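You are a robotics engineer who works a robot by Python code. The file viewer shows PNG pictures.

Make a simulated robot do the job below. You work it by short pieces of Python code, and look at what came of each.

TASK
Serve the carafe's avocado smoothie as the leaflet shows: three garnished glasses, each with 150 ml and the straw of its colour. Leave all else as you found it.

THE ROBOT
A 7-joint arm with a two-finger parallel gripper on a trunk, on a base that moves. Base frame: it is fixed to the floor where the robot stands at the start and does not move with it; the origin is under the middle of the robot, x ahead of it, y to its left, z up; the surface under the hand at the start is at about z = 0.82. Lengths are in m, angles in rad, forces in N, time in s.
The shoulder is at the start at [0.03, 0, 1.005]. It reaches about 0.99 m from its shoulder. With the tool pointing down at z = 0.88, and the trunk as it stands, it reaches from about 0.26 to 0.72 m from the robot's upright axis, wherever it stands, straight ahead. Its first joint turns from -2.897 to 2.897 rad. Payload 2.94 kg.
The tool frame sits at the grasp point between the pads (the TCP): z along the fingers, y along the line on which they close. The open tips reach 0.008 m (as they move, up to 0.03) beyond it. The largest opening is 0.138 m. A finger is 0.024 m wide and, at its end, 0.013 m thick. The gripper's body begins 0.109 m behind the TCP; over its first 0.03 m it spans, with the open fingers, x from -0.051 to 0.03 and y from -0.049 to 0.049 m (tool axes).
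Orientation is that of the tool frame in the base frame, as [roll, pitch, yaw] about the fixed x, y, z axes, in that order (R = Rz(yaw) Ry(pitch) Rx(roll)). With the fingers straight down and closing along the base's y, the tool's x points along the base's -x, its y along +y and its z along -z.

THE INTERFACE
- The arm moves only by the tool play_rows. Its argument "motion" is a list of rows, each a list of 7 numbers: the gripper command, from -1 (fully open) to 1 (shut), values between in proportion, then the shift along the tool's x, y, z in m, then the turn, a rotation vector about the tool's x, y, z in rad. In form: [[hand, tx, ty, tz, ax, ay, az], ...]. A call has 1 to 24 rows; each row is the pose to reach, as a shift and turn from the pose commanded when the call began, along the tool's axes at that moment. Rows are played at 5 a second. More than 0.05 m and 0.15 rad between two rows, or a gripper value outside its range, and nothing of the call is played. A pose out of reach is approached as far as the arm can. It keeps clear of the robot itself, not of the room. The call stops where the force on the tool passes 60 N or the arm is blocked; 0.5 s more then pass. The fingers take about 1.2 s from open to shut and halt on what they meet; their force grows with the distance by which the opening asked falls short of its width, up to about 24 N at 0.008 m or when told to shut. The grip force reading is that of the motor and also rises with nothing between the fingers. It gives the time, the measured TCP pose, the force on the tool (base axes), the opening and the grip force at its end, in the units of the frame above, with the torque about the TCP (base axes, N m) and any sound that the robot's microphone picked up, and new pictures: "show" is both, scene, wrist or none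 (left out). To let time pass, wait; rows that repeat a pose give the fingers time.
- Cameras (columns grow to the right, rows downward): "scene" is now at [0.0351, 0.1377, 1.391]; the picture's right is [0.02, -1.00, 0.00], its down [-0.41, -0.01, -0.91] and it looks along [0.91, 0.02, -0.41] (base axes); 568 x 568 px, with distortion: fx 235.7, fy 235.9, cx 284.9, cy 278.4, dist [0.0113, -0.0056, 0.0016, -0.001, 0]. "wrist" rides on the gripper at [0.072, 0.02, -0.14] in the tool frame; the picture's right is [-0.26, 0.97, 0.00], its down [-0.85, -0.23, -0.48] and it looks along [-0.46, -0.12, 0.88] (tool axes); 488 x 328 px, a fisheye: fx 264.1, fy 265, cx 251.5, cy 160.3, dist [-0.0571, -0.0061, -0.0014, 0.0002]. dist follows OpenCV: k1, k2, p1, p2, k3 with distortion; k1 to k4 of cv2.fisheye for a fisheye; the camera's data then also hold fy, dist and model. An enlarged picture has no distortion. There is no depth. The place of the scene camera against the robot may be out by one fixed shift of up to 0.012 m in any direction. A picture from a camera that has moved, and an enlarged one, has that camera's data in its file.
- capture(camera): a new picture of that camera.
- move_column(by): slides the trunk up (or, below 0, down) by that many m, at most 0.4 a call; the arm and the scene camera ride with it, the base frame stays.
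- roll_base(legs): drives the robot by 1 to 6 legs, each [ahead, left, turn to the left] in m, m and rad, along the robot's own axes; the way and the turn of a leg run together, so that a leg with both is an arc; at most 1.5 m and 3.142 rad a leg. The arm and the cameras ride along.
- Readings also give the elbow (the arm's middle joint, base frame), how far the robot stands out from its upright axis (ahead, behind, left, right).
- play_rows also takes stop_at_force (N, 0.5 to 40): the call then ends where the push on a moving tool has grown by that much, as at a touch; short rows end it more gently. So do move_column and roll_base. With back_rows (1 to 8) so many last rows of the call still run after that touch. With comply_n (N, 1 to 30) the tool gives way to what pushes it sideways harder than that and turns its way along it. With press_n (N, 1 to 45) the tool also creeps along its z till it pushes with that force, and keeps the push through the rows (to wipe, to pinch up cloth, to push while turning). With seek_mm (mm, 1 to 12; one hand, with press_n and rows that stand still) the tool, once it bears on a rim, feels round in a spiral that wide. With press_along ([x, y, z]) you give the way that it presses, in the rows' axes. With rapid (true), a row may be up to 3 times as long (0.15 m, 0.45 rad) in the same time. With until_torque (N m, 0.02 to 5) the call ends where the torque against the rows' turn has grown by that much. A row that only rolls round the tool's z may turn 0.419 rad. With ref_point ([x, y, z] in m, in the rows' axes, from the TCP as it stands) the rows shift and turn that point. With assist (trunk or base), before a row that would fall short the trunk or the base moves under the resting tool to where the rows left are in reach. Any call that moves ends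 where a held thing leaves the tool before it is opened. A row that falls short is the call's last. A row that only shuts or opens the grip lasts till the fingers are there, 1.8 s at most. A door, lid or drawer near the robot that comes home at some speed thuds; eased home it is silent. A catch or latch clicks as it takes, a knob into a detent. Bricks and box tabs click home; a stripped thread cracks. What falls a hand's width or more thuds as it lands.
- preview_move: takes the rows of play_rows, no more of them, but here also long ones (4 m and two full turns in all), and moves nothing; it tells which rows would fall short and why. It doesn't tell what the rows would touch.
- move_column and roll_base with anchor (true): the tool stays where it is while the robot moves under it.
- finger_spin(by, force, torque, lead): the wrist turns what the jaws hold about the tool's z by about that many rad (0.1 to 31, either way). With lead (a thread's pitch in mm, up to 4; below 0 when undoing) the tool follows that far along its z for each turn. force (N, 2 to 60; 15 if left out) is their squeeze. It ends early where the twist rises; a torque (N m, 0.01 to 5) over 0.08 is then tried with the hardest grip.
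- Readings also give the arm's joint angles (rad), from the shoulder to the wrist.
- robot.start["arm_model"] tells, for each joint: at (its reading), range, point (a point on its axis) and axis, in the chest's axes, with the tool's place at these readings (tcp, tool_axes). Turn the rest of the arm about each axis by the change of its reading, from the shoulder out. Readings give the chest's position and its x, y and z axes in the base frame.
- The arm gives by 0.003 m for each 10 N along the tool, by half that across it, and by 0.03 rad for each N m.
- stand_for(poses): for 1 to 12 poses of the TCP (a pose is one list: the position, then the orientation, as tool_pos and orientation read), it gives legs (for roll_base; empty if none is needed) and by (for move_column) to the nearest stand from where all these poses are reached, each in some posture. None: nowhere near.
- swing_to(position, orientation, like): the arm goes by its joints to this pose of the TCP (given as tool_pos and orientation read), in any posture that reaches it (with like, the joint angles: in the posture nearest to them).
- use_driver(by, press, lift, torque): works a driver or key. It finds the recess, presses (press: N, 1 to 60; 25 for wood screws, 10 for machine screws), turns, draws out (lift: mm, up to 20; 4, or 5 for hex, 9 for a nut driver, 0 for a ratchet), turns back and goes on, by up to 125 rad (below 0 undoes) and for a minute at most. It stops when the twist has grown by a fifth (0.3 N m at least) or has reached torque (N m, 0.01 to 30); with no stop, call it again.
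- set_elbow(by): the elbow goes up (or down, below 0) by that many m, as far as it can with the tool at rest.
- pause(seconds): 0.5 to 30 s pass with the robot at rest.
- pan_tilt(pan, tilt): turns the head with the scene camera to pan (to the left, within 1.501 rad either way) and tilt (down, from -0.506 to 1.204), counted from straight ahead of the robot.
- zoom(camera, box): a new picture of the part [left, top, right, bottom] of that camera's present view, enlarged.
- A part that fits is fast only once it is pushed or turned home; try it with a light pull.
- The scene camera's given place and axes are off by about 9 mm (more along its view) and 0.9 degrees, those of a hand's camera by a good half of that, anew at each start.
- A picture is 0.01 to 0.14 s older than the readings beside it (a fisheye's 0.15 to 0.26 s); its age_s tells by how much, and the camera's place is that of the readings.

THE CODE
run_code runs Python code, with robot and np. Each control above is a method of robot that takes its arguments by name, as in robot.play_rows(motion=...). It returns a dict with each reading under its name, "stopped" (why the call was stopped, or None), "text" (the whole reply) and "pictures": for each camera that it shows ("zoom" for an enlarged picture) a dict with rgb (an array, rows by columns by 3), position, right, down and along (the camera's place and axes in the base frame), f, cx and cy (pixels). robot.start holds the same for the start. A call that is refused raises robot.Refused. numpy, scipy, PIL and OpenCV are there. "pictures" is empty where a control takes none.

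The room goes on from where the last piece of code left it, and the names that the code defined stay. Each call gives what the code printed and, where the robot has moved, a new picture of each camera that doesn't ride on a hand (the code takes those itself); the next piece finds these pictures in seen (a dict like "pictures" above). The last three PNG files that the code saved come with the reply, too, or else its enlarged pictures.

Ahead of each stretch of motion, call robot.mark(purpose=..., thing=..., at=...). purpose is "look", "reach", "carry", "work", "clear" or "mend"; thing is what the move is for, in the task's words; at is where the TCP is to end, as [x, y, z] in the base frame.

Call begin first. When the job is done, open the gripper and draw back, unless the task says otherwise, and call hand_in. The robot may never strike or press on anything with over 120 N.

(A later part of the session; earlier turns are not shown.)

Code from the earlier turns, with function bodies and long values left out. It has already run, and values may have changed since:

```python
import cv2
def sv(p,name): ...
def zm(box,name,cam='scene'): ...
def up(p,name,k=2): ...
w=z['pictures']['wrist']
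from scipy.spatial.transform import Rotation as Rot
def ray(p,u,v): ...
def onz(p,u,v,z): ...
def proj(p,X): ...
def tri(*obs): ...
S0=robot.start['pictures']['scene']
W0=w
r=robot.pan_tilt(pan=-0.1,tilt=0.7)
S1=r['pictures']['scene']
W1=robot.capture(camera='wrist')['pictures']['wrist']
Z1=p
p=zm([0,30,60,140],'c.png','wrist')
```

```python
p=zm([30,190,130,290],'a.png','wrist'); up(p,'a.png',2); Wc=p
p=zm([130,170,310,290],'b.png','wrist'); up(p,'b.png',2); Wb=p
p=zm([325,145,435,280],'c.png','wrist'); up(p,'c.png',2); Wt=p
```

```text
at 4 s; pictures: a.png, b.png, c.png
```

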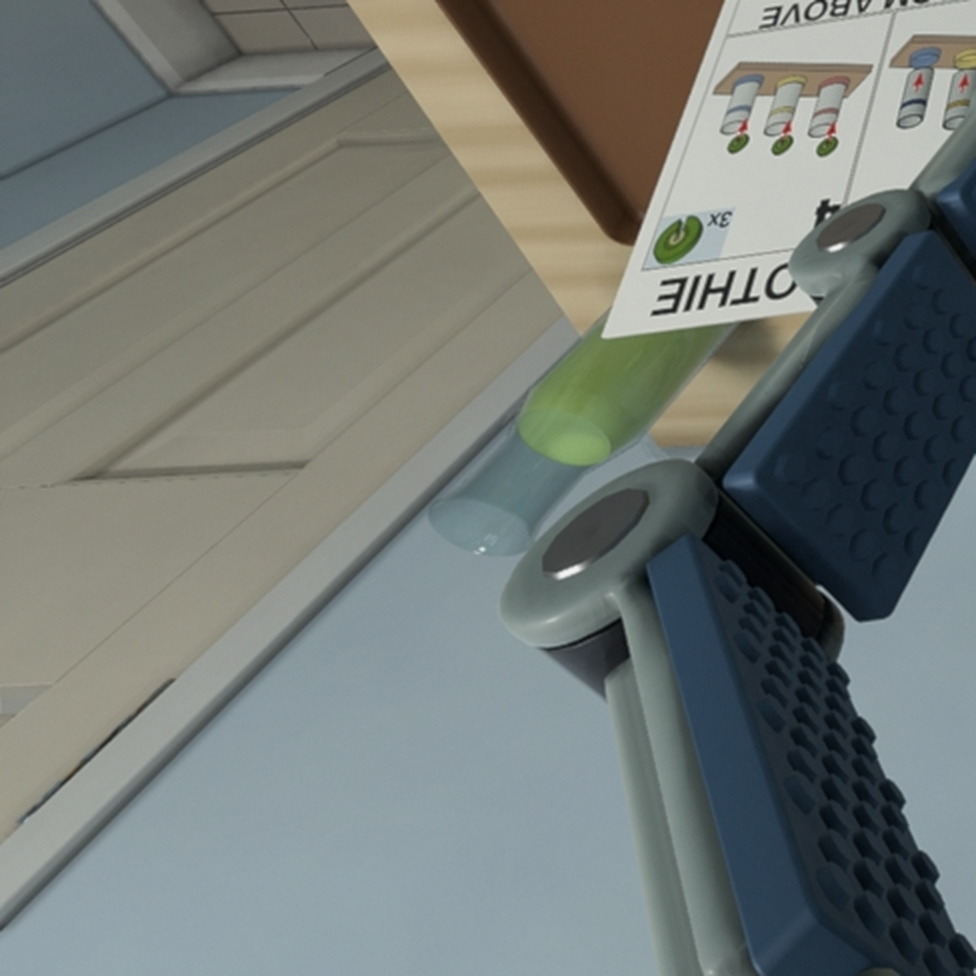

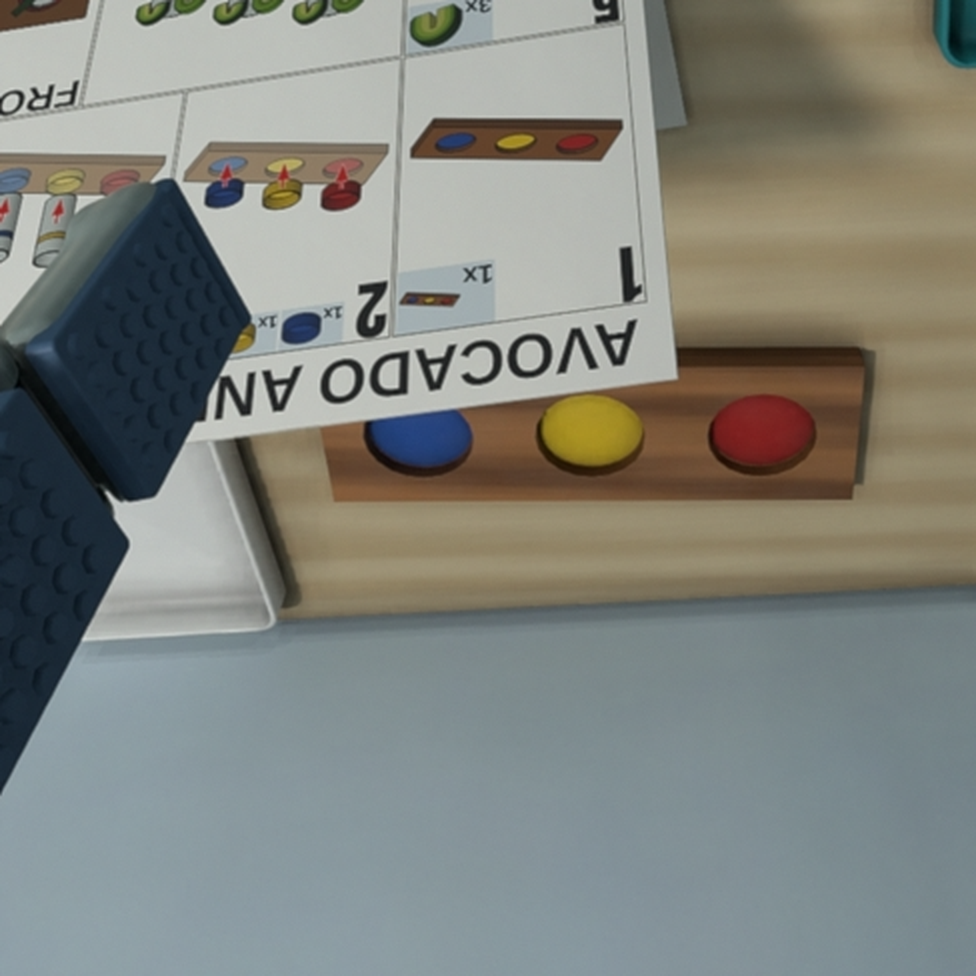

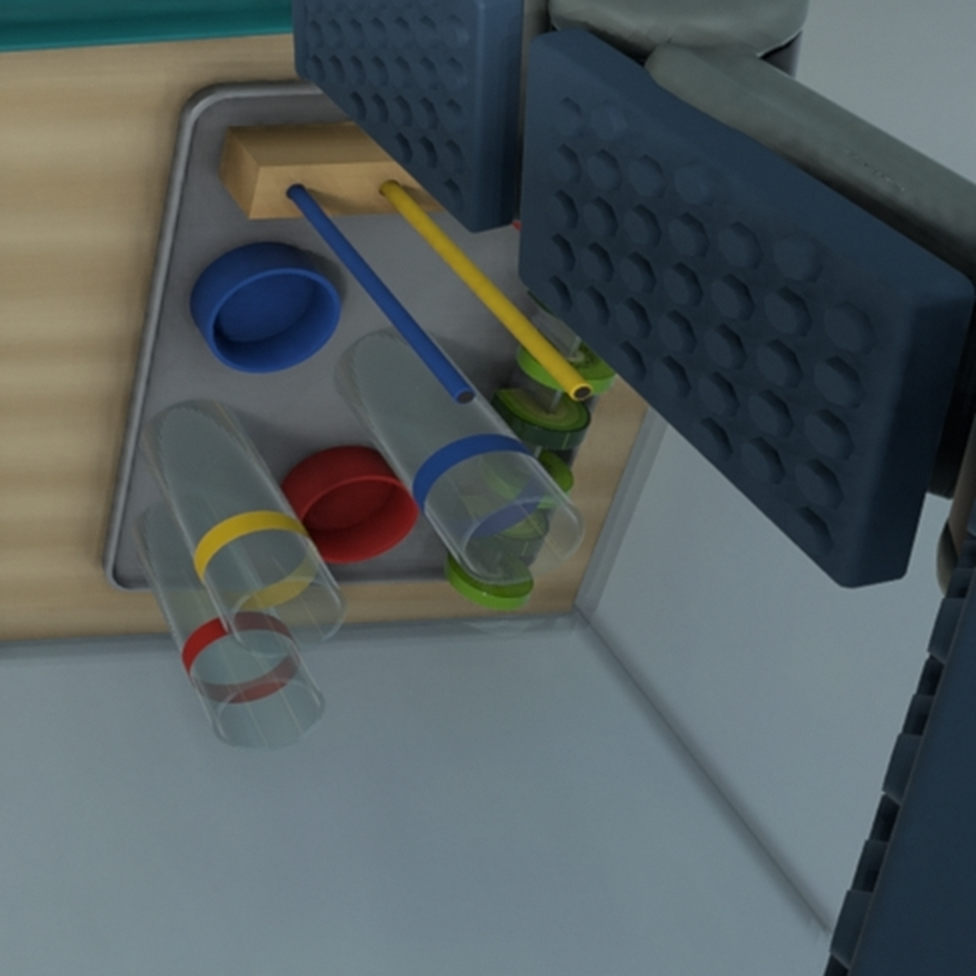

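```python
def Z(p,u,v,k): return (p,(u+0.5)/k-0.5,(v+0.5)/k-0.5)
print('straw blue top',tri(Z(Z1,524,372,1.7),Z(Wt,464,396,2)))
print('straw yel top',tri(Z(Z1,398,361,1.7),Z(Wt,583,393,2)))
print('straw blue bot',tri(Z(Z1,578,684,1.7),Z(Wt,295,191,2)))
print('straw yel bot',tri(Z(Z1,464,674,1.7),Z(Wt,388,188,2)))
print('blue coaster top',tri(Z(Z1,617,555,1.7),Z(Wt,277,321,2)))
print('red coaster top',tri(Z(Z1,545,330,1.7),Z(Wt,362,520,2)))
print('yellow glass top',tri(Z(Z1,696,218,1.7),Z(Wt,288,612,2)))
print('red glass top',tri(Z(Z1,724,117,1.7),Z(Wt,270,713,2)))
print('blue glass top',tri(Z(Z1,420,257,1.7),Z(Wt,520,540,2)))
print('corner',tri(Z(Z1,270,223,1.7),Z(Wt,576,611,2)))
print('tray BR',tri(Z(Z1,845,297,1.7),Z(Wt,110,582,2)))
print('tray FR',tri(Z(Z1,675,812,1.7),Z(Wt,195,95,2)))
print('leaf top L',tri(Z(S1,632,533,2),Z(W1,628,548,2.5)))
print('leaf top R',tri(Z(S1,878,533,2),Z(W1,181,576,2.5)))
print('leaf bot L',tri(Z(S1,629,696,2),Z(W1,600,235,2.5)))
print('table FL',tri(Z(S1,307,688,2),Z(W1,1108,210,2.5)))
print('board BL',tri(Z(S1,586,528,2),Z(Wb,853,498,2)))
print('board FL',tri(Z(S1,578,559,2),Z(Wb,864,365,2)))
for n,(u,v) in dict(red=(763,435),yel=(591,435),blue=(419,438),BL=(853,498),BR=(334,500),FL=(864,365)).items(): print(n,onz(*Z(Wb,u,v,2),0.84))
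for n,(u,v) in dict(FR=(65,302),FL=(1108,210),brownFR=(95,335),brownFL=(195,298),brownBR=(180,528),whiteBL=(430,660),whiteBR=(350,660),tealFR=(772,200),tealBR=(772,377),tealFL=(970,203)).items(): print(n,onz(*Z(W1,u,v,2.5),0.82))
print('carafe top', tri(Z(S1,941,497,2),Z(Wc,481,524,2)))
print('carafe liquid', tri(Z(S1,924,523,2),Z(Wc,565,437,2)))
```

```text
straw blue top (array([0.8127, 0.2631, 1.0078]), [0.005, 0.005])
straw yel top (array([0.8212, 0.3084, 1.0099]), [0.0046, 0.0046])
straw blue bot (array([0.8048, 0.2604, 0.8621]), [0.0071, 0.0071])
straw yel bot (array([0.8163, 0.3059, 0.8608]), [0.0069, 0.0069])
blue coaster top (array([0.8956, 0.2519, 0.8513]), [0.0064, 0.0064])
red coaster top (array([1.0576, 0.2932, 0.8542]), [0.0064, 0.0064])
yellow glass top (array([1.012 , 0.2144, 0.9408]), [0.0053, 0.0053])
red glass top (array([1.0992, 0.204 , 0.9371]), [0.0064, 0.0064])
blue glass top (array([0.9847, 0.3279, 0.9453]), [0.006, 0.006])
corner (array([1.2514, 0.4583, 0.7972]), [0.0065, 0.0065])
tray BR (array([1.1026, 0.1526, 0.8303]), [0.0097, 0.0097])
tray FR (array([0.7449, 0.2212, 0.8481]), [0.0081, 0.0081])
leaf top L (array([ 0.6512, -0.0504,  1.0922]), [0.0076, 0.0076])
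leaf top R (array([ 0.5833, -0.4321,  1.1213]), [0.0047, 0.0047])
leaf bot L (array([ 0.4948, -0.0345,  0.8485]), [0.0079, 0.0079])
table FL (array([0.5835, 0.5554, 0.8241]), [0.0062, 0.0062])
board BL (array([ 0.9985, -0.0185,  0.847 ]), [0.007, 0.007])
board FL (array([0.9085, 0.0112, 0.8197]), [0.0079, 0.0079])
red [ 0.9278 -0.0719  0.84  ]
yel [ 0.8977 -0.1831  0.84  ]
blue [ 0.8701 -0.2952  0.84  ]
BL [ 1.001 -0.025  0.84 ]
BR [ 0.9088 -0.3729  0.84  ]
FL [0.886  0.0048 0.84  ]
FR [ 0.3167 -0.7987  0.82  ]
FL [0.5809 0.5517 0.82  ]
brownFR [ 0.3861 -0.7553  0.82  ]
brownFL [ 0.4114 -0.5281  0.82  ]
brownBR [ 0.714  -0.7962  0.82  ]
whiteBL [ 1.037  -0.4799  0.82  ]
whiteBR [ 1.0233 -0.6295  0.82  ]
tealFR [0.5057 0.1238 0.82  ]
tealBR [0.6925 0.0886 0.82  ]
tealFL [0.5471 0.3404 0.82  ]
carafe top (array([ 0.7239, -0.6634,  1.083 ]), [0.0019, 0.0019])
carafe liquid (array([ 0.7227, -0.659 ,  1.025 ]), [0.0043, 0.0043])
at 4 s; pictures: none, as the robot has not moved
```

```python
p=zm([120,0,280,100],'a.png','wrist'); up(p,'a.png',2); Wf=p
print({k:v for k,v in p.items() if k!='rgb'})
p=zm([100,380,400,568],'b.png'); up(p,'b.png',1.7)
p=zm([140,300,320,480],'c.png'); up(p,'c.png',1.7); Z2=p
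print(robot.stand_for(poses=[[1.16,0.38,0.87,np.pi,0.8,np.pi-0.17]]))
```

```text
{'position': array([0.3584, 0.0218, 1.4374]), 'right': array([0.261 , 0.9653, 0.0005]), 'down': array([ 0.8486, -0.2297,  0.4765]), 'along': array([ 0.46  , -0.124 , -0.8792]), 'f': 606.1, 'cx': 410.4, 'cy': 563.9, 'age_s': 0.167}
{'stopped': None, 'text': 'legs: None\nby: None', 'legs': None, 'by': None, 'pictures': {}}
at 4 s; pictures: scene, a.png, b.png, c.png
```

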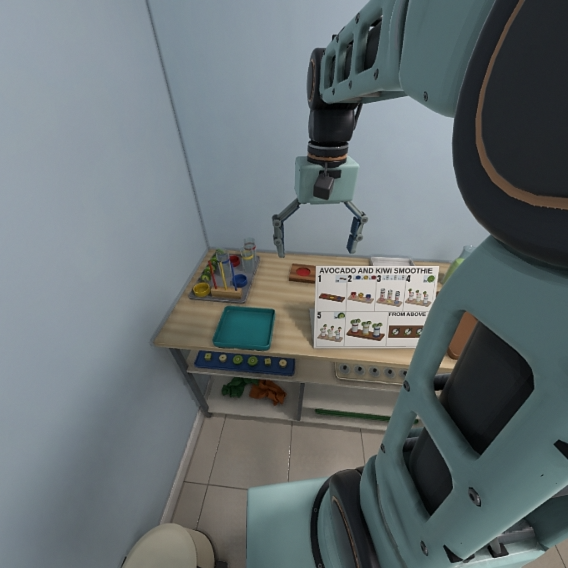

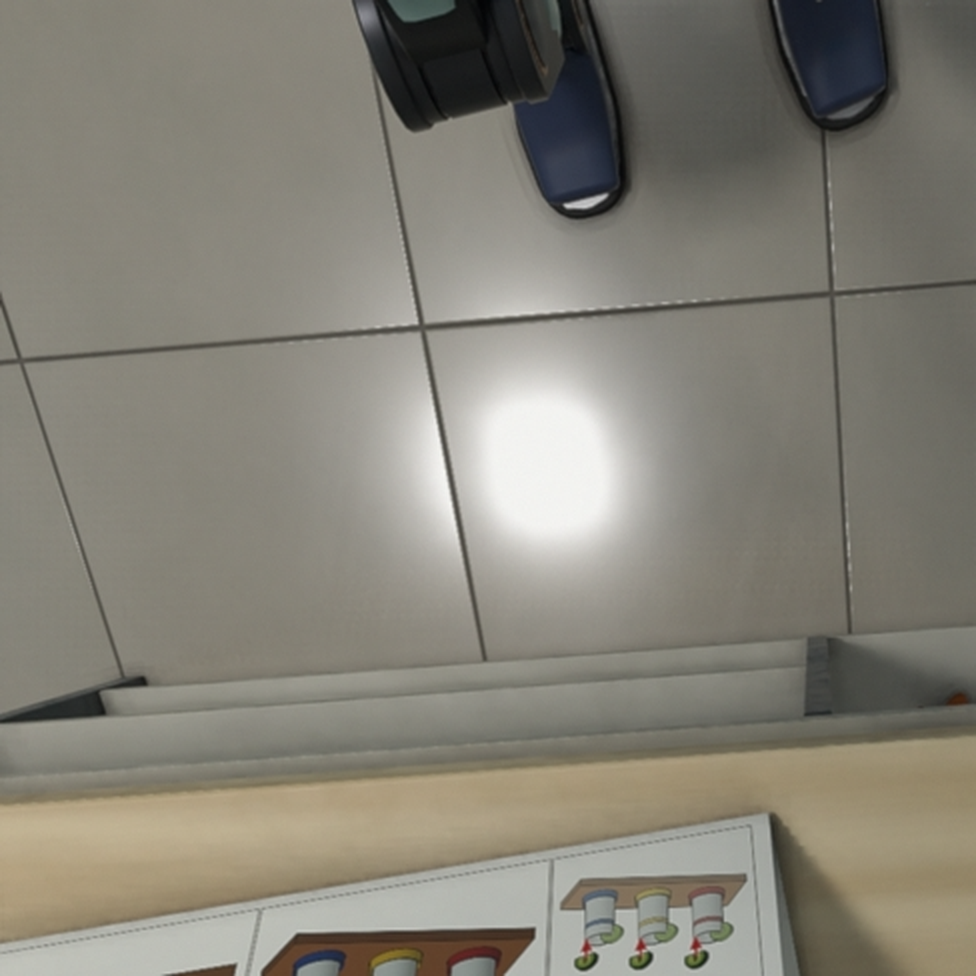

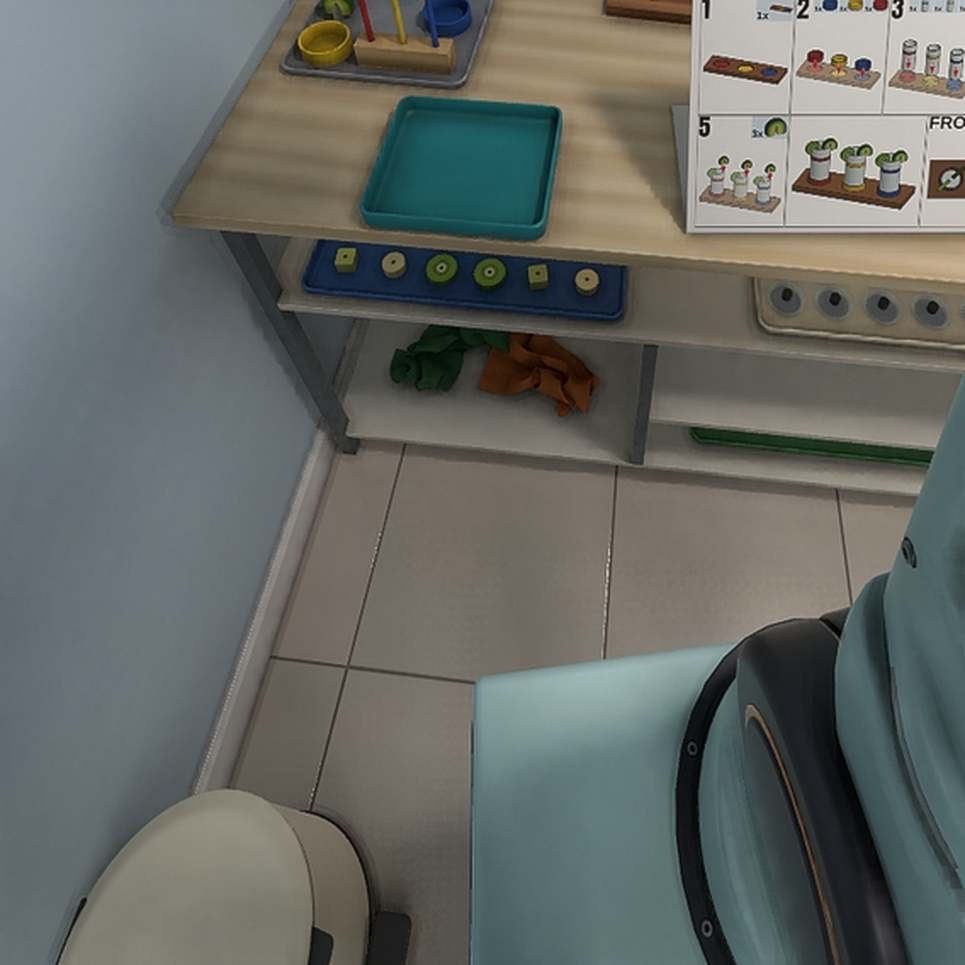

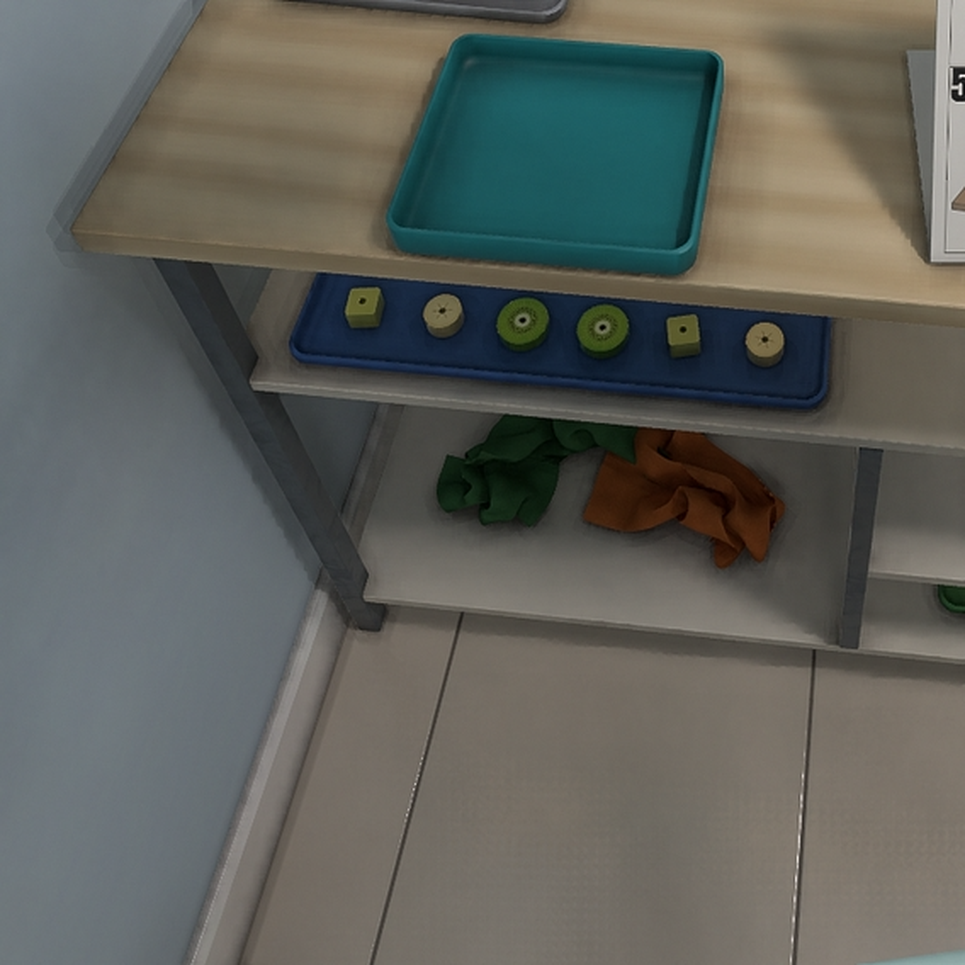

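```python
import pickle
VIEWS={}
def pose_of(r):
    return np.array(r['tool_pos'],float),Rot.from_euler('xyz',r['orientation']).as_matrix()
LAST=r
def keep(name,cam,box):
    z=robot.zoom(camera=cam,box=[int(round(b)) for b in box]); p=dict(z['pictures']['zoom']); p['cam']=cam
    p['tcp'],p['R']=pose_of(LAST); p['r']={k:v for k,v in LAST.items() if k not in('pictures','text')}
    VIEWS[name]=p; return p
p=keep('s1_grip','scene',[260,140,380,260]); up(p,'a.png',1.8)
p=keep('w1_fR','wrist',[350,105,440,195]); up(p,'b.png',2)
p=keep('w1_fL','wrist',[95,165,185,255]); up(p,'c.png',2)
keep('s1_leaf','scene',[310,245,445,360]); keep('w1_leaf','wrist',[100,90,255,235]); keep('w1_leaf2','wrist',[165,90,255,180]); keep('w1_leaf3','wrist',[165,150,255,240])
keep('s1_tray','scene',[185,230,270,315]); keep('w1_tray','wrist',[335,150,425,270]); keep('w1_board','wrist',[175,180,295,270]); keep('s1_board','scene',[270,240,360,330])
print(np.degrees(1)*0, onz(S1,215,555,0), onz(S1,209,411,0), onz(S1,153,343.5,0.82))
print('feet',onz(*Z(Wf,585,215,2),0.02),onz(*Z(Wf,835,128,2),0.02),'leg R',onz(*Z(Wf,145,680,2),0))
print('leg L',onz(*Z(Z2,380,631,1.7),0), 'skirt',onz(*Z(Z2,245,965,1.7),0), onz(*Z(Z2,350,630,1.7),0))
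print('shelf',tri(Z(Z2,850,648,1.7),Z(Wf,818,637,2)))
print(onz(*Z(Wf,0,800,2),0.82),onz(*Z(Wf,976,737,2),0.82))
print(r.keys())
```

```text
0.0 [0.0742 0.4226 0.    ] [0.6673 0.5349 0.    ] [0.5936 0.5652 0.82  ]
feet [ 0.0949 -0.1374  0.02  ] [0.094 0.107 0.02 ] leg R [ 0.3592 -0.7646  0.    ]
leg L [0.6287 0.5189 0.    ] skirt [0.3419 0.6067 0.    ] [0.6331 0.5531 0.    ]
shelf (array([ 0.4967, -0.0067,  0.176 ]), [0.0112, 0.0112])
[ 0.3911 -0.4164  0.82  ] [0.4895 0.0656 0.82  ]
dict_keys(['stopped', 'text', 'clock', 'tool_pos', 'orientation', 'contact_force', 'wrist_torque', 'width', 'gripper_force', 'joint angles', 'elbow', 'trunk travel left (down, up)', 'robot x, y, heading', 'stands out', 'chest position', 'chest axes', 'head pan, tilt', 'pictures'])
at 4 s; pictures: a.png, b.png, c.png
```

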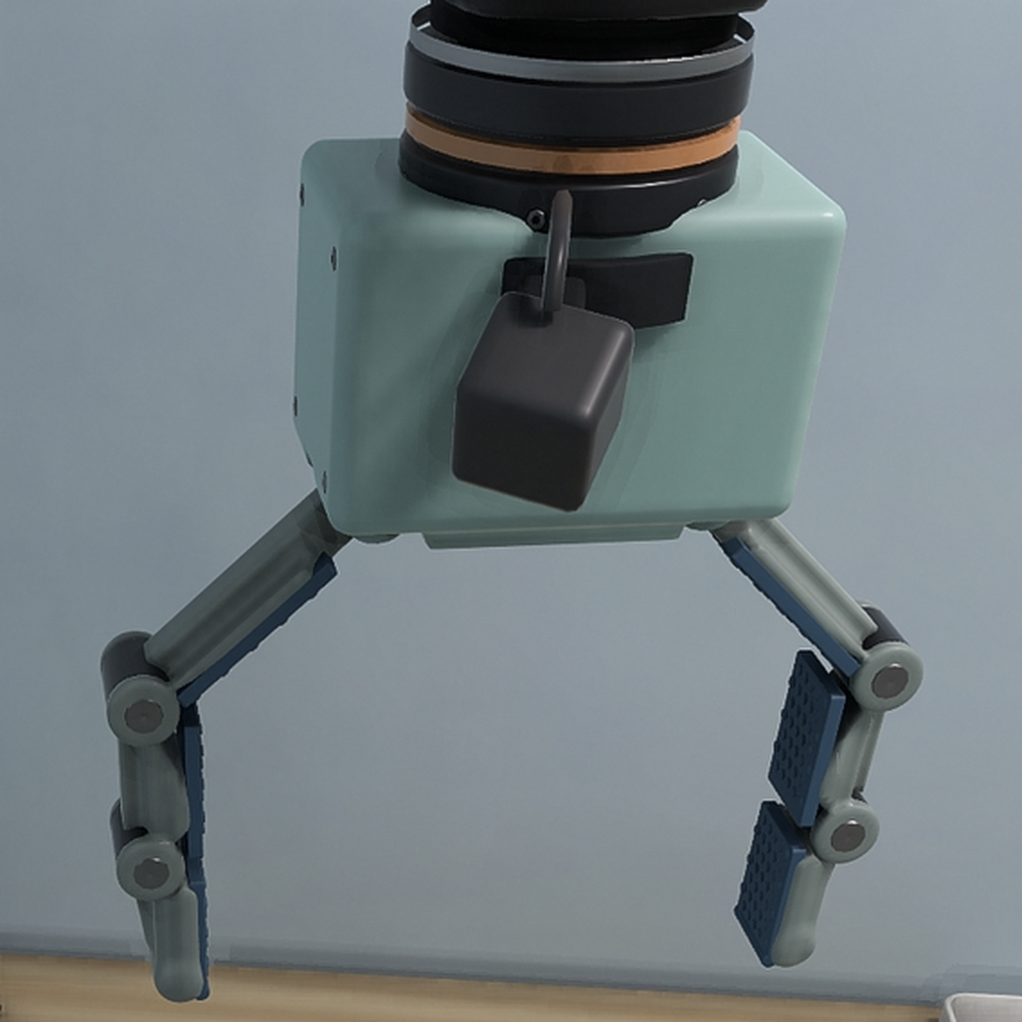

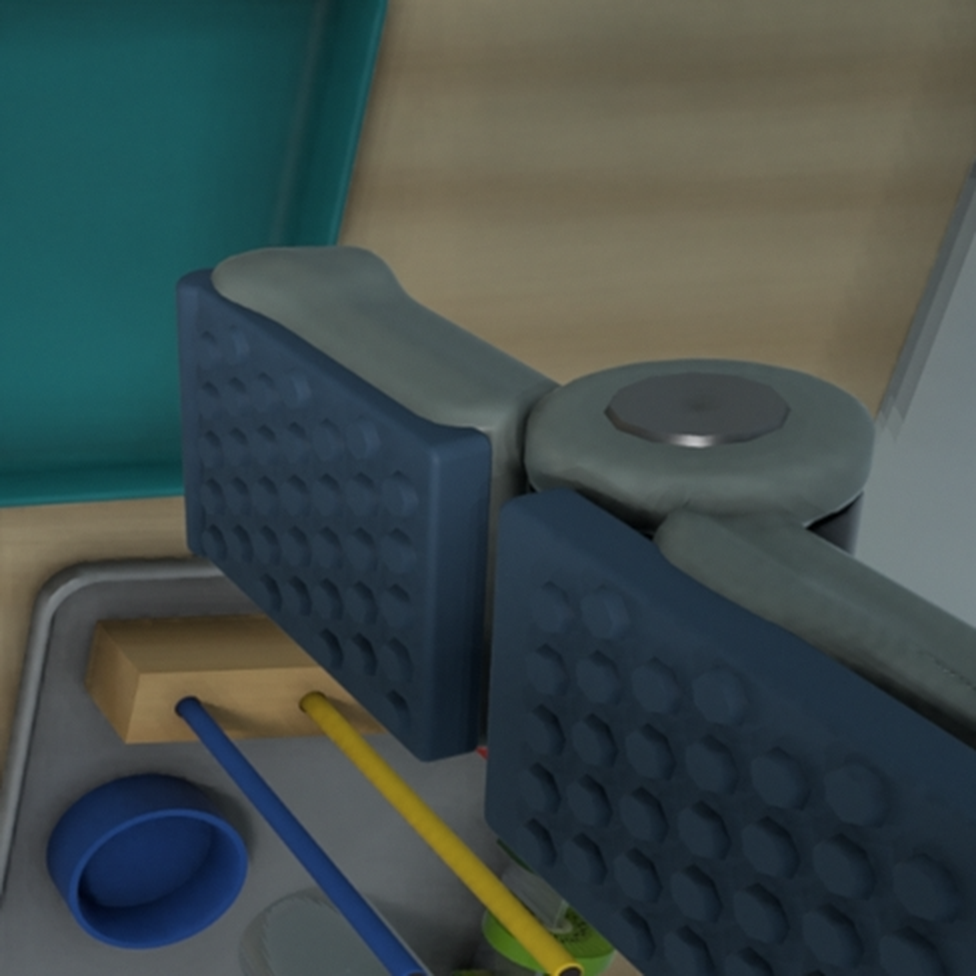

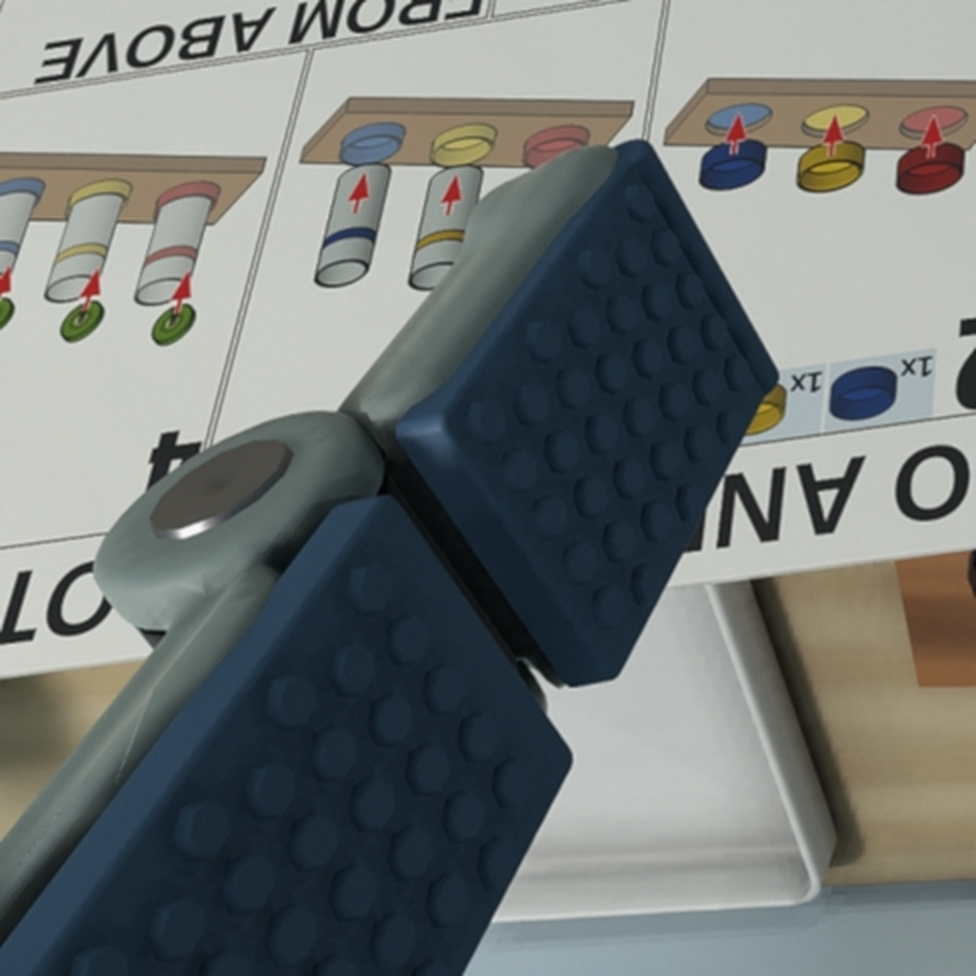

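```python
V=VIEWS
tcp,R=pose_of(LAST)
def T(X): return R.T@(X-tcp)
for n,a,b in [('pin+',('w1_fR',697,407),(147,872)),('pin-',('w1_fL',222,487),(848,833)),('tip+ +x',('w1_fR',180,280),(207,999)),('tip- +x',('w1_fL',645,143),(766,964)),('tip- -x',('w1_fL',778,378),(735,912))]:
    X,e=tri(Z(V[a[0]],a[1],a[2],2),Z(V['s1_grip'],b[0],b[1],1.8)); print(n,T(X),e)
def on_tool_plane(p,u,v,ax,val):
    o,d=ray(p,u,v); o=p['R'].T@(o-p['tcp']); d=p['R'].T@d; return o+d*(val-o[ax])/d[ax]
for n,a,ax,val in [('tip+ +x',('w1_fR',180,283),1,0.069),('tip+ -x',('w1_fR',190,552),1,0.069),('base+ +x',('w1_fR',432,447),1,0.069),('base+ -x',('w1_fR',425,758),1,0.069),('tip- +x',('w1_fL',645,143),1,-0.069),('tip- -x',('w1_fL',778,378),1,-0.069),('base- +x',('w1_fL',440,428),1,-0.069),('base- -x',('w1_fL',615,678),1,-0.069),('pin+',('w1_fR',697,407),0,0.013),('pin-',('w1_fL',222,487),0,0.013)]:
    print(n,on_tool_plane(*Z(V[a[0]],a[1],a[2],2),ax,val))
for n,(u,v),x in [('pin+',(147,872),.013),('pin-',(848,833),.013),('knuck+',(143,716),.013),('knuck-',(889,678),.013),('body+',(330,532),.03),('body-',(790,515),.03),('bodytop+',(338,245),.03),('bodytop-',(845,212),.03),('cam',(452,470),.075),('cam',(580,512),.085),('cam',(634,335),.075),('fl+',(400,165),0),('fl-',(738,165),0)]:
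    print(n,on_tool_plane(*Z(V['s1_grip'],u,v,1.8),0,x))
p=V['w1_fR']; print(T(p['position']),R.T@p['right'],R.T@p['down'],R.T@p['along'])
```

```text
pin+ [ 0.0037  0.0965 -0.0329] [0.0017, 0.0017]
pin- [ 0.0174 -0.0671 -0.0487] [0.0058, 0.0058]
tip+ +x [0.0029 0.0812 0.0051] [0.0028, 0.0028]
tip- +x [ 0.0114 -0.0588 -0.0078] [0.0064, 0.0064]
tip- -x [-0.0111 -0.0579 -0.0087] [0.0065, 0.0065]
tip+ +x [ 0.0154  0.069  -0.0182]
tip+ -x [-0.0067  0.069  -0.0183]
base+ +x [ 0.0171  0.069  -0.05  ]
base+ -x [-0.0037  0.069  -0.0504]
tip- +x [ 0.0078 -0.069  -0.0038]
tip- -x [-0.0169 -0.069  -0.0034]
base- +x [ 0.0082 -0.069  -0.0389]
base- -x [-0.0157 -0.069  -0.0382]
pin+ [ 0.013   0.086  -0.0454]
pin- [ 0.013  -0.0764 -0.0475]
pin+ [ 0.013   0.0981 -0.0402]
pin- [ 0.013  -0.0659 -0.0411]
knuck+ [ 0.013   0.0982 -0.0791]
knuck- [ 0.013  -0.0671 -0.0801]
body+ [ 0.03    0.0618 -0.1252]
body- [ 0.03   -0.0305 -0.1251]
bodytop+ [ 0.03    0.0624 -0.1778]
bodytop- [ 0.03   -0.0301 -0.1811]
cam [ 0.075   0.0484 -0.1537]
cam [ 0.085   0.0283 -0.1496]
cam [ 0.075   0.0199 -0.175 ]
fl+ [ 0.      0.0464 -0.1836]
fl- [ 0.     -0.0192 -0.1821]
[ 0.0727  0.019  -0.1406] [-0.2604  0.9655  0.0001] [-0.8487 -0.2289 -0.4766] [-0.4601 -0.1242  0.8791]
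at 4 s; pictures: none, as the robot has not moved
```

```python
p=keep('w1_bin','wrist',[330,0,450,60]); up(p,'a.png',2); print(p['f'],p['cx'],p['cy'])
p=keep('s1_bin','scene',[110,480,230,568]); up(p,'b.png',1.7)
```

```text
492.0 -161.6 607.9
at 4 s; pictures: a.png, b.png
```

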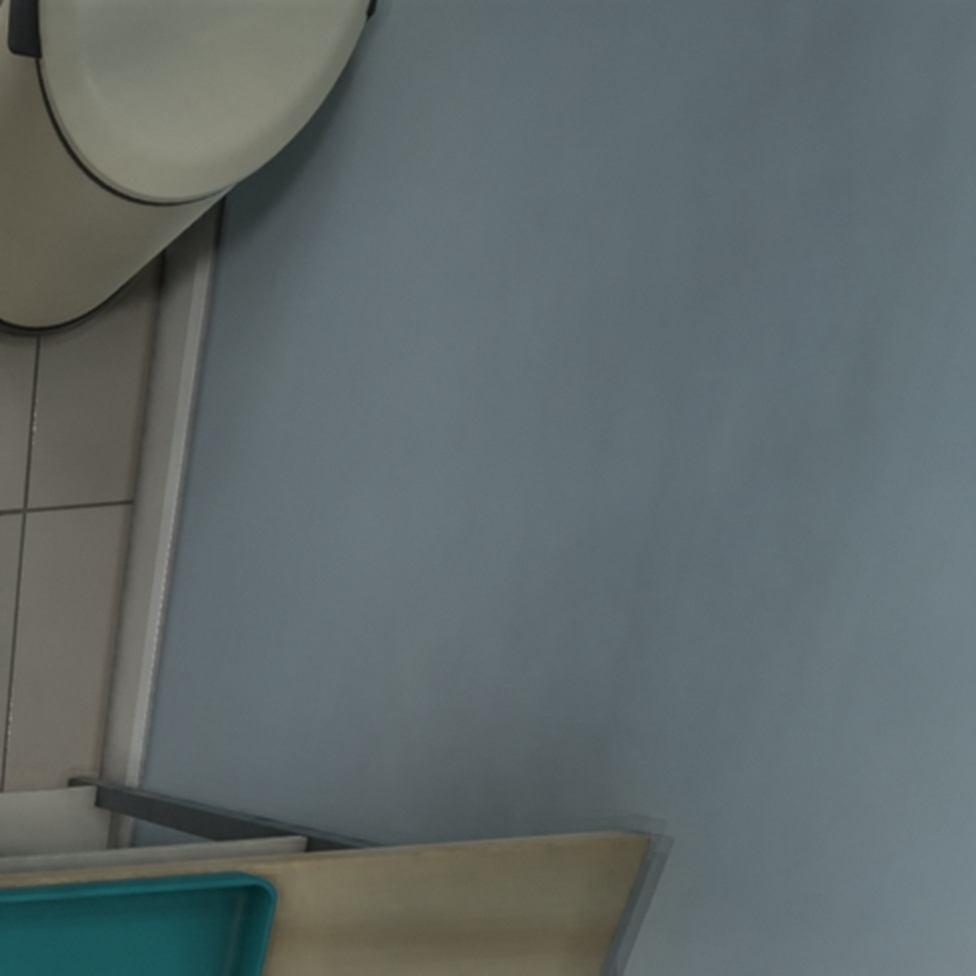

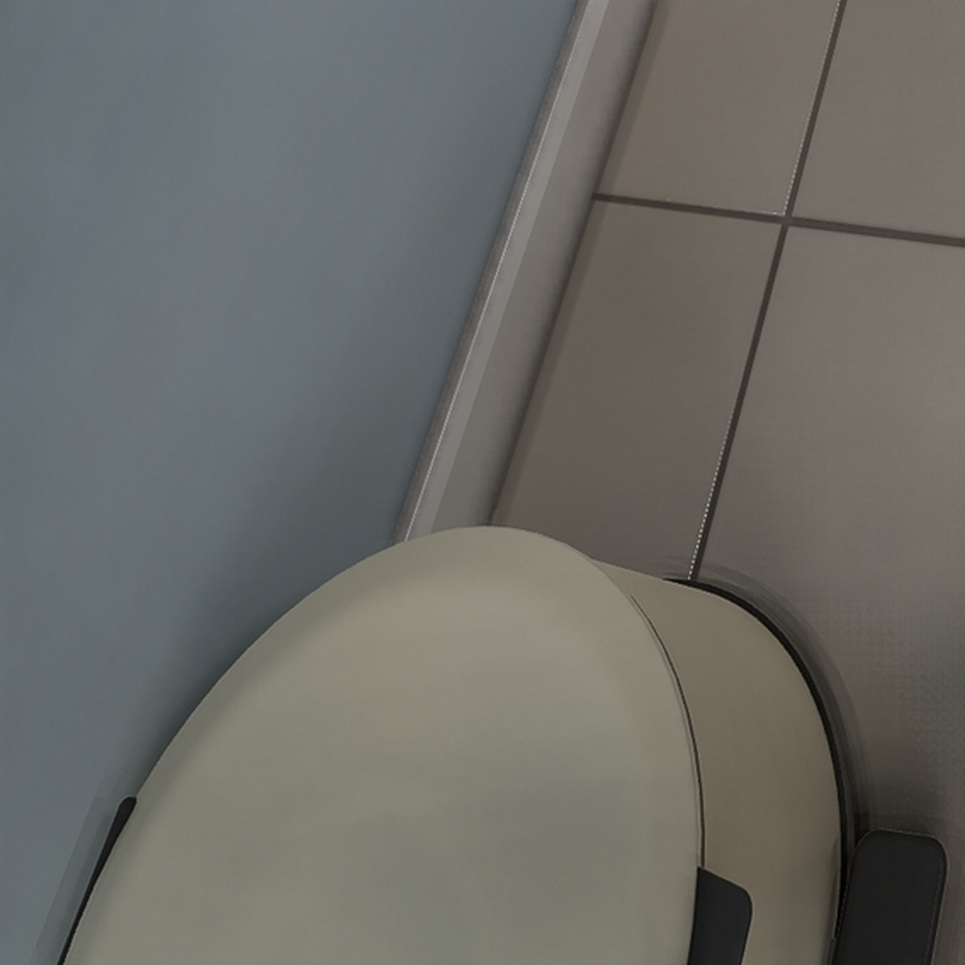

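```python
TH=-0.193; O=np.array([0.585,0.555,0]); 
Rt=Rot.from_euler('z',TH).as_matrix()
# table frame: a = depth from front edge, b = to the left (0 at the left wall, negative along the table)
def tb(X): return Rt.T@(np.array(X,float)-O)
def bt(a,b=None,z=None):
    X=np.array(a,float) if b is None else np.array([a,b,z],float)
    return Rt@X+O
for u,v in [(693,580),(750,612),(800,665),(835,740),(852,820)]: print('bin base',tb(onz(*Z(V['s1_bin'],u,v,1.7),0.0)))
for u,v in [(875,830),(943,840)]: print('pedal',tb(onz(*Z(V['s1_bin'],u,v,1.7),0.03)))
for u,v in [(0,325),(38,332),(90,315),(140,275)]: print('bin base w',tb(onz(*Z(V['w1_bin'],u,v,2),0.0)))
print('tile',tb(onz(*Z(V['s1_bin'],787,220,1.7),0.0)),tb(onz(*Z(V['w1_bin'],25,511,2),0.0)))
print('skirt',tb(onz(*Z(V['s1_bin'],594,198,1.7),0.0)),tb(onz(*Z(V['w1_bin'],133,502,2),0.0)))
print('tiles',tb(onz(*Z(Wf,423,327,2),0.0)),tb(onz(*Z(Wf,832,293,2),0.0)),tb(onz(*Z(Wf,20,360,2),0.0)))
print('legs',tb(onz(*Z(V['w1_bin'],70,778,2),0.0)),tb(onz(*Z(Wf,145,680,2),0.0)))
print('edge',tb(onz(*Z(V['w1_bin'],651,833,2),0.82)),tb(onz(*Z(V['w1_bin'],0,880,2),0.82)),tb(onz(*Z(Wf,0,800,2),0.82)),tb(onz(*Z(Wf,976,737,2),0.82)))
print('robot',tb([0,0,0]))
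for n,X in dict(strawB=[0.8127,0.2631,1.0078],strawY=[0.8212,0.3084,1.01],cB=[0.8956,0.2519,0.85],cR=[1.0576,0.2932,0.854],gY=[1.012,0.2144,0.94],gR=[1.0992,0.204,0.937],gB=[0.9847,0.3279,0.945],corner=[1.225,0.45,0.82],leafL=[0.6512,-0.0504,1.0922],leafR=[0.5833,-0.4321,1.1213],red=[0.9278,-0.0719,0.84],blue=[0.8701,-0.2952,0.84],car=[0.7239,-0.6634,1.083]).items(): print(n,tb(X))
for n,(u,v,z) in dict(cY=(187,655,0.852),a1=(237,535,0.86),k1=(268,470,0.87),a2=(305,420,0.86),k2=(330,360,0.87),a3=(350,315,0.86),k3=(390,262,0.87),strawR=(274,353,1.01)).items(): print(n,tb(onz(*Z(Z1,u,v,1.7),z)))
```

```text
bin base [-0.4103 -0.1172  0.    ]
bin base [-0.4194 -0.1541  0.    ]
bin base [-0.4363 -0.189   0.    ]
bin base [-0.4614 -0.2174  0.    ]
bin base [-0.4881 -0.2356  0.    ]
pedal [-0.4899 -0.2542  0.03  ]
pedal [-0.4898 -0.2906  0.03  ]
bin base w [-0.4445 -0.1825  0.    ]
bin base w [-0.4355 -0.1396  0.    ]
bin base w [-0.4459 -0.0835  0.    ]
bin base w [-0.4757 -0.0332  0.    ]
tile [-0.252  -0.1169  0.    ] [-0.2711 -0.1382  0.    ]
skirt [-0.2533  0.0096  0.    ] [-0.2708 -0.0106  0.    ]
tiles [-0.2739 -0.9516  0.    ] [-0.2729 -0.5447  0.    ] [-0.2752 -1.3613  0.    ]
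legs [ 0.0287 -0.0497  0.    ] [ 0.0315 -1.3385  0.    ]
edge [-0.0018  0.0005  0.82  ] [-0.0023 -0.3801  0.82  ] [-0.004  -0.9905  0.82  ] [ 0.0002 -0.4986  0.82  ]
robot [-0.4677 -0.6569  0.    ]
strawB [ 0.2795 -0.2428  1.0078]
strawY [ 0.2791 -0.1967  1.01  ]
cB [ 0.363  -0.2379  0.85  ]
cR [ 0.514  -0.1663  0.854 ]
gY [ 0.4844 -0.2524  0.94  ]
gR [ 0.572  -0.2459  0.937 ]
gB [ 0.4358 -0.1462  0.945 ]
corner [0.6483 0.0197 0.82  ]
leafL [ 0.1811 -0.5815  1.0922]
leafR [ 0.1877 -0.9691  1.1213]
red [ 0.4567 -0.5495  0.84  ]
blue [ 0.4429 -0.7797  0.84  ]
car [ 0.37   -1.1691  1.083 ]
cY [ 0.2911 -0.0749  0.852 ]
a1 [ 0.3572 -0.0735  0.86  ]
k1 [ 0.3891 -0.0778  0.87  ]
a2 [ 0.4374 -0.0756  0.86  ]
k2 [ 0.4691 -0.0784  0.87  ]
a3 [ 0.5179 -0.0697  0.86  ]
k3 [ 0.5481 -0.0811  0.87  ]
strawR [ 0.2858 -0.1462  1.01  ]
at 4 s; pictures: none, as the robot has not moved
```

```python
AM=robot.start['arm_model']
q0=np.array(AM['at']); PT=np.array(AM['point']); AX=np.array(AM['axis']); AX/=np.linalg.norm(AX,axis=1)[:,None]
RNG=np.array(AM['range']); TCP0=np.array(AM['tcp']); TA0=np.array(AM['tool_axes']).T
def rodr(a,t):
    K=np.array([[0,-a[2],a[1]],[a[2],0,-a[0]],[-a[1],a[0],0]]); return np.eye(3)+np.sin(t)*K+(1-np.cos(t))*K@K
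def fk(q):
    Rc=np.eye(3); tc=np.zeros(3); pts=[]; axs=[]
    for i in range(7):
        pts.append(Rc@PT[i]+tc); axs.append(Rc@AX[i])
        Ri=rodr(AX[i],q[i]-q0[i]); tc=Rc@(PT[i]-Ri@PT[i])+tc; Rc=Rc@Ri
    return Rc@TCP0+tc,Rc@TA0,np.array(pts),np.array(axs)
p_,R_,pts,axs=fk(np.zeros(7)); print(p_,R_,pts,axs)
def rel_row(g,p0,R0,p,Rm):
    return [float(g)]+list(map(float,R0.T@(np.array(p)-p0)))+list(map(float,Rot.from_matrix(R0.T@Rm).as_rotvec()))
def Rtool(az,tilt,roll=0):
    # az: heading of the fingers (base frame), tilt from straight down; roll 0: camera under/behind, pi: camera on top
    return Rot.from_euler('z',az).as_matrix()@Rot.from_euler('y',-tilt).as_matrix()@np.diag([-1.,1,-1])@Rot.from_euler('z',roll).as_matrix()
tcp,R=pose_of(LAST)
for P,Rm in [([0.45,0,0.6],Rtool(0,0)),([0.36,0,0.6],Rtool(0,0)),([0.30,0,0.6],Rtool(0,0)),([0.24,0,0.6],Rtool(0,0)),([0.9,0,0.9],Rtool(0,0.9)),([0.95,0,1.0],Rtool(0,1.2))]:
    print(P,robot.preview_move(motion=[rel_row(-1,tcp,R,P,Rm)])['text'])
```

```text
[ 0.0301 -0.      0.982 ] [[ 1.     -0.0001  0.0001]
 [ 0.0001  1.     -0.    ]
 [-0.0001  0.      1.    ]] [[ 0.03    0.     -0.14  ]
 [ 0.03    0.      0.    ]
 [ 0.03   -0.      0.108 ]
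 [ 0.0642  0.      0.36  ]
 [ 0.03    0.      0.4721]
 [ 0.0301  0.      0.71  ]
 [ 0.0301  0.      0.78  ]] [[ 0.      0.     -1.    ]
 [-0.      1.      0.    ]
 [ 0.0001 -0.      1.    ]
 [-0.0001  1.      0.    ]
 [ 0.0001 -0.      1.    ]
 [-0.0001  1.      0.    ]
 [ 0.0001 -0.      1.    ]]
[0.45, 0, 0.6] every row is in reach
[0.36, 0, 0.6] every row is in reach
[0.3, 0, 0.6] every row is in reach
[0.24, 0, 0.6] every row is in reach
[0.9, 0, 0.9] every row is in reach
[0.95, 0, 1.0] every row is in reach
at 4 s; pictures: scene
```

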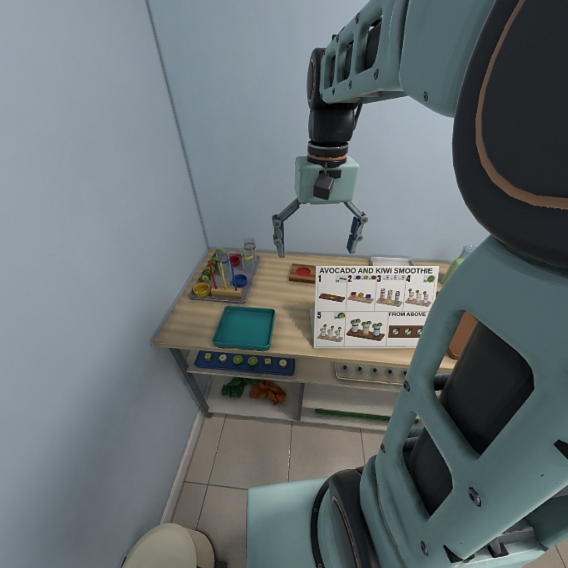

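```python
for P,Rm in [([0.18,0,0.6],Rtool(0,0)),([0.12,0,0.6],Rtool(0,0)),([0.24,0,0.42],Rtool(0,0)),([0.15,0,0.45],Rtool(0,-0.6)),([0.97,0,0.9],Rtool(0,0.9)),([0.93,0,0.9],Rtool(0,0.9)),([1.0,0,1.2],Rtool(0,1.5)),([0.75,0,0.9],Rtool(0,0))]:
    print(P,robot.preview_move(motion=[rel_row(-1,tcp,R,P,Rm)])['text'])
def pose6(P,Rm): return list(map(float,P))+list(map(float,Rot.from_matrix(Rm).as_euler('xyz')))
for a in [0.3,0.35,0.4,0.45,0.5,0.55,0.6]:
    for tilt in [0,0.5,0.9]:
        s=robot.stand_for(poses=[pose6(bt(a,-0.08,0.87),Rtool(TH,tilt))])
        if s['legs'] is None: print(a,tilt,None); continue
        print(a,tilt,s['legs'],s['by'])
```

```text
[0.18, 0, 0.6] would fall short: row 1 (row 1: joint 4 at its end (1 is at the shoulder); short by 0.322 m and 0.0 rad; no clear posture reaches the last pose from here; it does with the base -0.071 m ahead and 0.071 to the left; it does with the tool turned by [-0.192, 0.192, 0.0] rad about the base axes; with assist the robot looks for a place from which the rows are in reach)
[0.12, 0, 0.6] would fall short: row 1 (row 1: joint 4 at its end (1 is at the shoulder); short by 0.426 m and 0.0 rad; no clear posture reaches the last pose from here; it does with the base -0.1 m ahead and 0.0 to the left; with assist the robot looks for a place from which the rows are in reach)
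[0.24, 0, 0.42] would fall short: row 1 (row 1: the arm would meet the robot's body; short by 0.066 m and 0.0 rad; no clear posture reaches the last pose from here; it does with the base -0.071 m ahead and 0.071 to the left; with assist the robot looks for a place from which the rows are in reach)
[0.15, 0, 0.45] would fall short: row 1 (row 1: the arm would meet the robot's body; short by 0.123 m and 0.087 rad; no clear posture reaches the last pose from here; it does with the base -0.1 m ahead and 0.0 to the left and the trunk moved by -0.15; with assist the robot looks for a place from which the rows are in reach)
[0.97, 0, 0.9] would fall short: row 1 (row 1: the arm is stretched; short by 0.044 m and 0.052 rad; no clear posture reaches the last pose from here; it does with the base 0.1 m ahead and 0.0 to the left; with assist the robot looks for a place from which the rows are in reach)
[0.93, 0, 0.9] every row is in reach
[1.0, 0, 1.2] every row is in reach
[0.75, 0, 0.9] would fall short: row 1 (row 1: the arm is stretched; short by 0.015 m and 0.0 rad; no clear posture reaches the last pose from here; it does with the base 0.1 m ahead and 0.0 to the left; it does with the tool turned by [0.0, -0.262, 0.0] rad about the base axes; with assist the robot looks for a place from which the rows are in reach)
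0.3 0 None
0.3 0.5 None
0.3 0.9 [[0.15, 0.0, 0.0]] -0.1
0.35 0 None
0.35 0.5 None
0.35 0.9 None
0.4 0 None
0.4 0.5 None
0.4 0.9 None
0.45 0 None
0.45 0.5 None
0.45 0.9 None
0.5 0 None
0.5 0.5 None
0.5 0.9 None
0.55 0 None
0.55 0.5 None
0.55 0.9 None
0.6 0 None
0.6 0.5 None
0.6 0.9 None
at 4 s; pictures: scene
```

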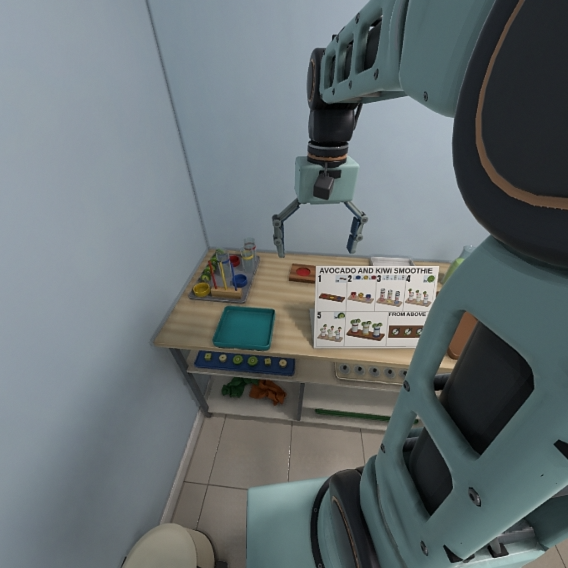

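```python
def ok(P,Rm):
    t=robot.preview_move(motion=[rel_row(-1,tcp,R,P,Rm)])['text']
    return ('every row' in t) or ('no clear posture' not in t), t
for az in [0,0.785]:
    for z in [0.42,0.5]:
        out=[]
        for rr in [0.42,0.38,0.34,0.32,0.30,0.28,0.26,0.24]:
            o,t=ok([rr*np.cos(az),rr*np.sin(az),z],Rtool(az,-0.25))
            out.append((rr,o,'body' if 'body' in t else ('str' if 'stretched' in t else '')))
        print(az,z,out)
print('shelf edges', tb(tri(Z(Z2,251,383,1.7),Z(V['w1_bin'],306,838,2))[0]), tb(tri(Z(Z2,363,598,1.7),Z(V['w1_bin'],97,787,2))[0]))
```

```text
0 0.42 [(0.42, True, ''), (0.38, True, ''), (0.34, True, ''), (0.32, True, ''), (0.3, True, ''), (0.28, False, 'body'), (0.26, False, 'body'), (0.24, False, 'body')]
0 0.5 [(0.42, True, ''), (0.38, True, ''), (0.34, True, ''), (0.32, True, ''), (0.3, True, ''), (0.28, True, ''), (0.26, True, ''), (0.24, True, '')]
0.785 0.42 [(0.42, True, ''), (0.38, True, ''), (0.34, True, ''), (0.32, True, ''), (0.3, True, ''), (0.28, False, 'body'), (0.26, False, 'body'), (0.24, False, 'body')]
0.785 0.5 [(0.42, True, ''), (0.38, True, ''), (0.34, True, ''), (0.32, True, ''), (0.3, True, ''), (0.28, True, 'body'), (0.26, True, 'body'), (0.24, True, 'body')]
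shelf edges [ 0.0315 -0.0482  0.5755] [ 0.0288 -0.0555  0.1426]
at 4 s; pictures: scene
```

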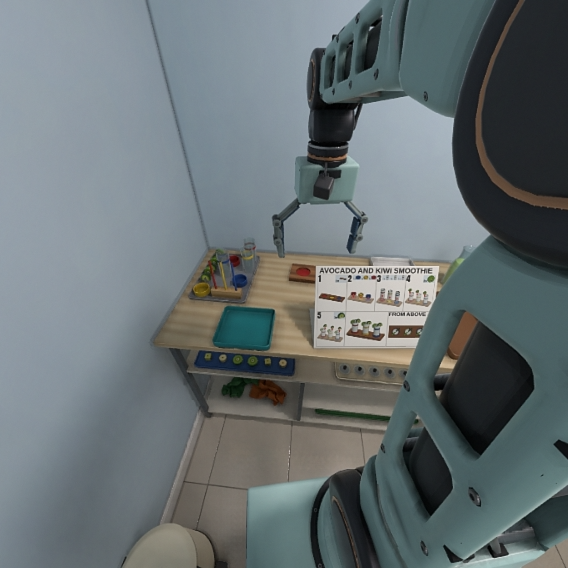

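```python
def base_leg(a,b,head=None):
    x,y,h=LAST['robot x, y, heading']; P=bt(a,b,0); d=P[:2]-np.array([x,y])
    c,s=np.cos(h),np.sin(h); return [float(c*d[0]+s*d[1]),float(-s*d[0]+c*d[1]),0.0]
leg=base_leg(-0.278,-0.515); print(leg)
robot.mark(purpose='reach',thing='coasters on the tray',at=[0.431+leg[0],0.003+leg[1],1.297])
r=robot.roll_base(legs=[leg]); LAST=r; print(r['text']); print(tb(list(r['robot x, y, heading'][:2])+[0]))
S2=r['pictures']['scene']; up(S2,'a.png',2)
W2=robot.capture(camera='wrist')['pictures']['wrist']; up(W2,'b.png',2.5)
```

```text
[0.21228288005748522, 0.10000817360089181, 0.0]
clock: 6.4
tool_pos: [0.6495, 0.1081, 1.2954]
orientation: [3.141, 0.0, -3.131]
contact_force: [0.1, 0.1, -0.6]
wrist_torque: [0.01, 0.03, 0.0]
width: 0.1379
gripper_force: 0.0
joint angles: [-0.101, 0.047, -0.098, 1.655, 0.005, 1.44, 0.002]
elbow: [0.2948, 0.1027, 1.5797]
trunk travel left (down, up): [-0.442, 0.011]
robot x, y, heading: [0.2132, 0.1024, 0.015]
stands out: [0.484, 0.283, 0.283, 0.283]
chest position: [0.2163, 0.1005, 1.2224]
chest axes: [[0.9999, 0.0102, -0.0002], [-0.0102, 0.9999, -0.0001], [0.0002, 0.0001, 1.0]]
head pan, tilt: [-0.098, 0.698]
[-0.2781 -0.5155  0.    ]
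at 6 s; pictures: scene, a.png, b.png
```

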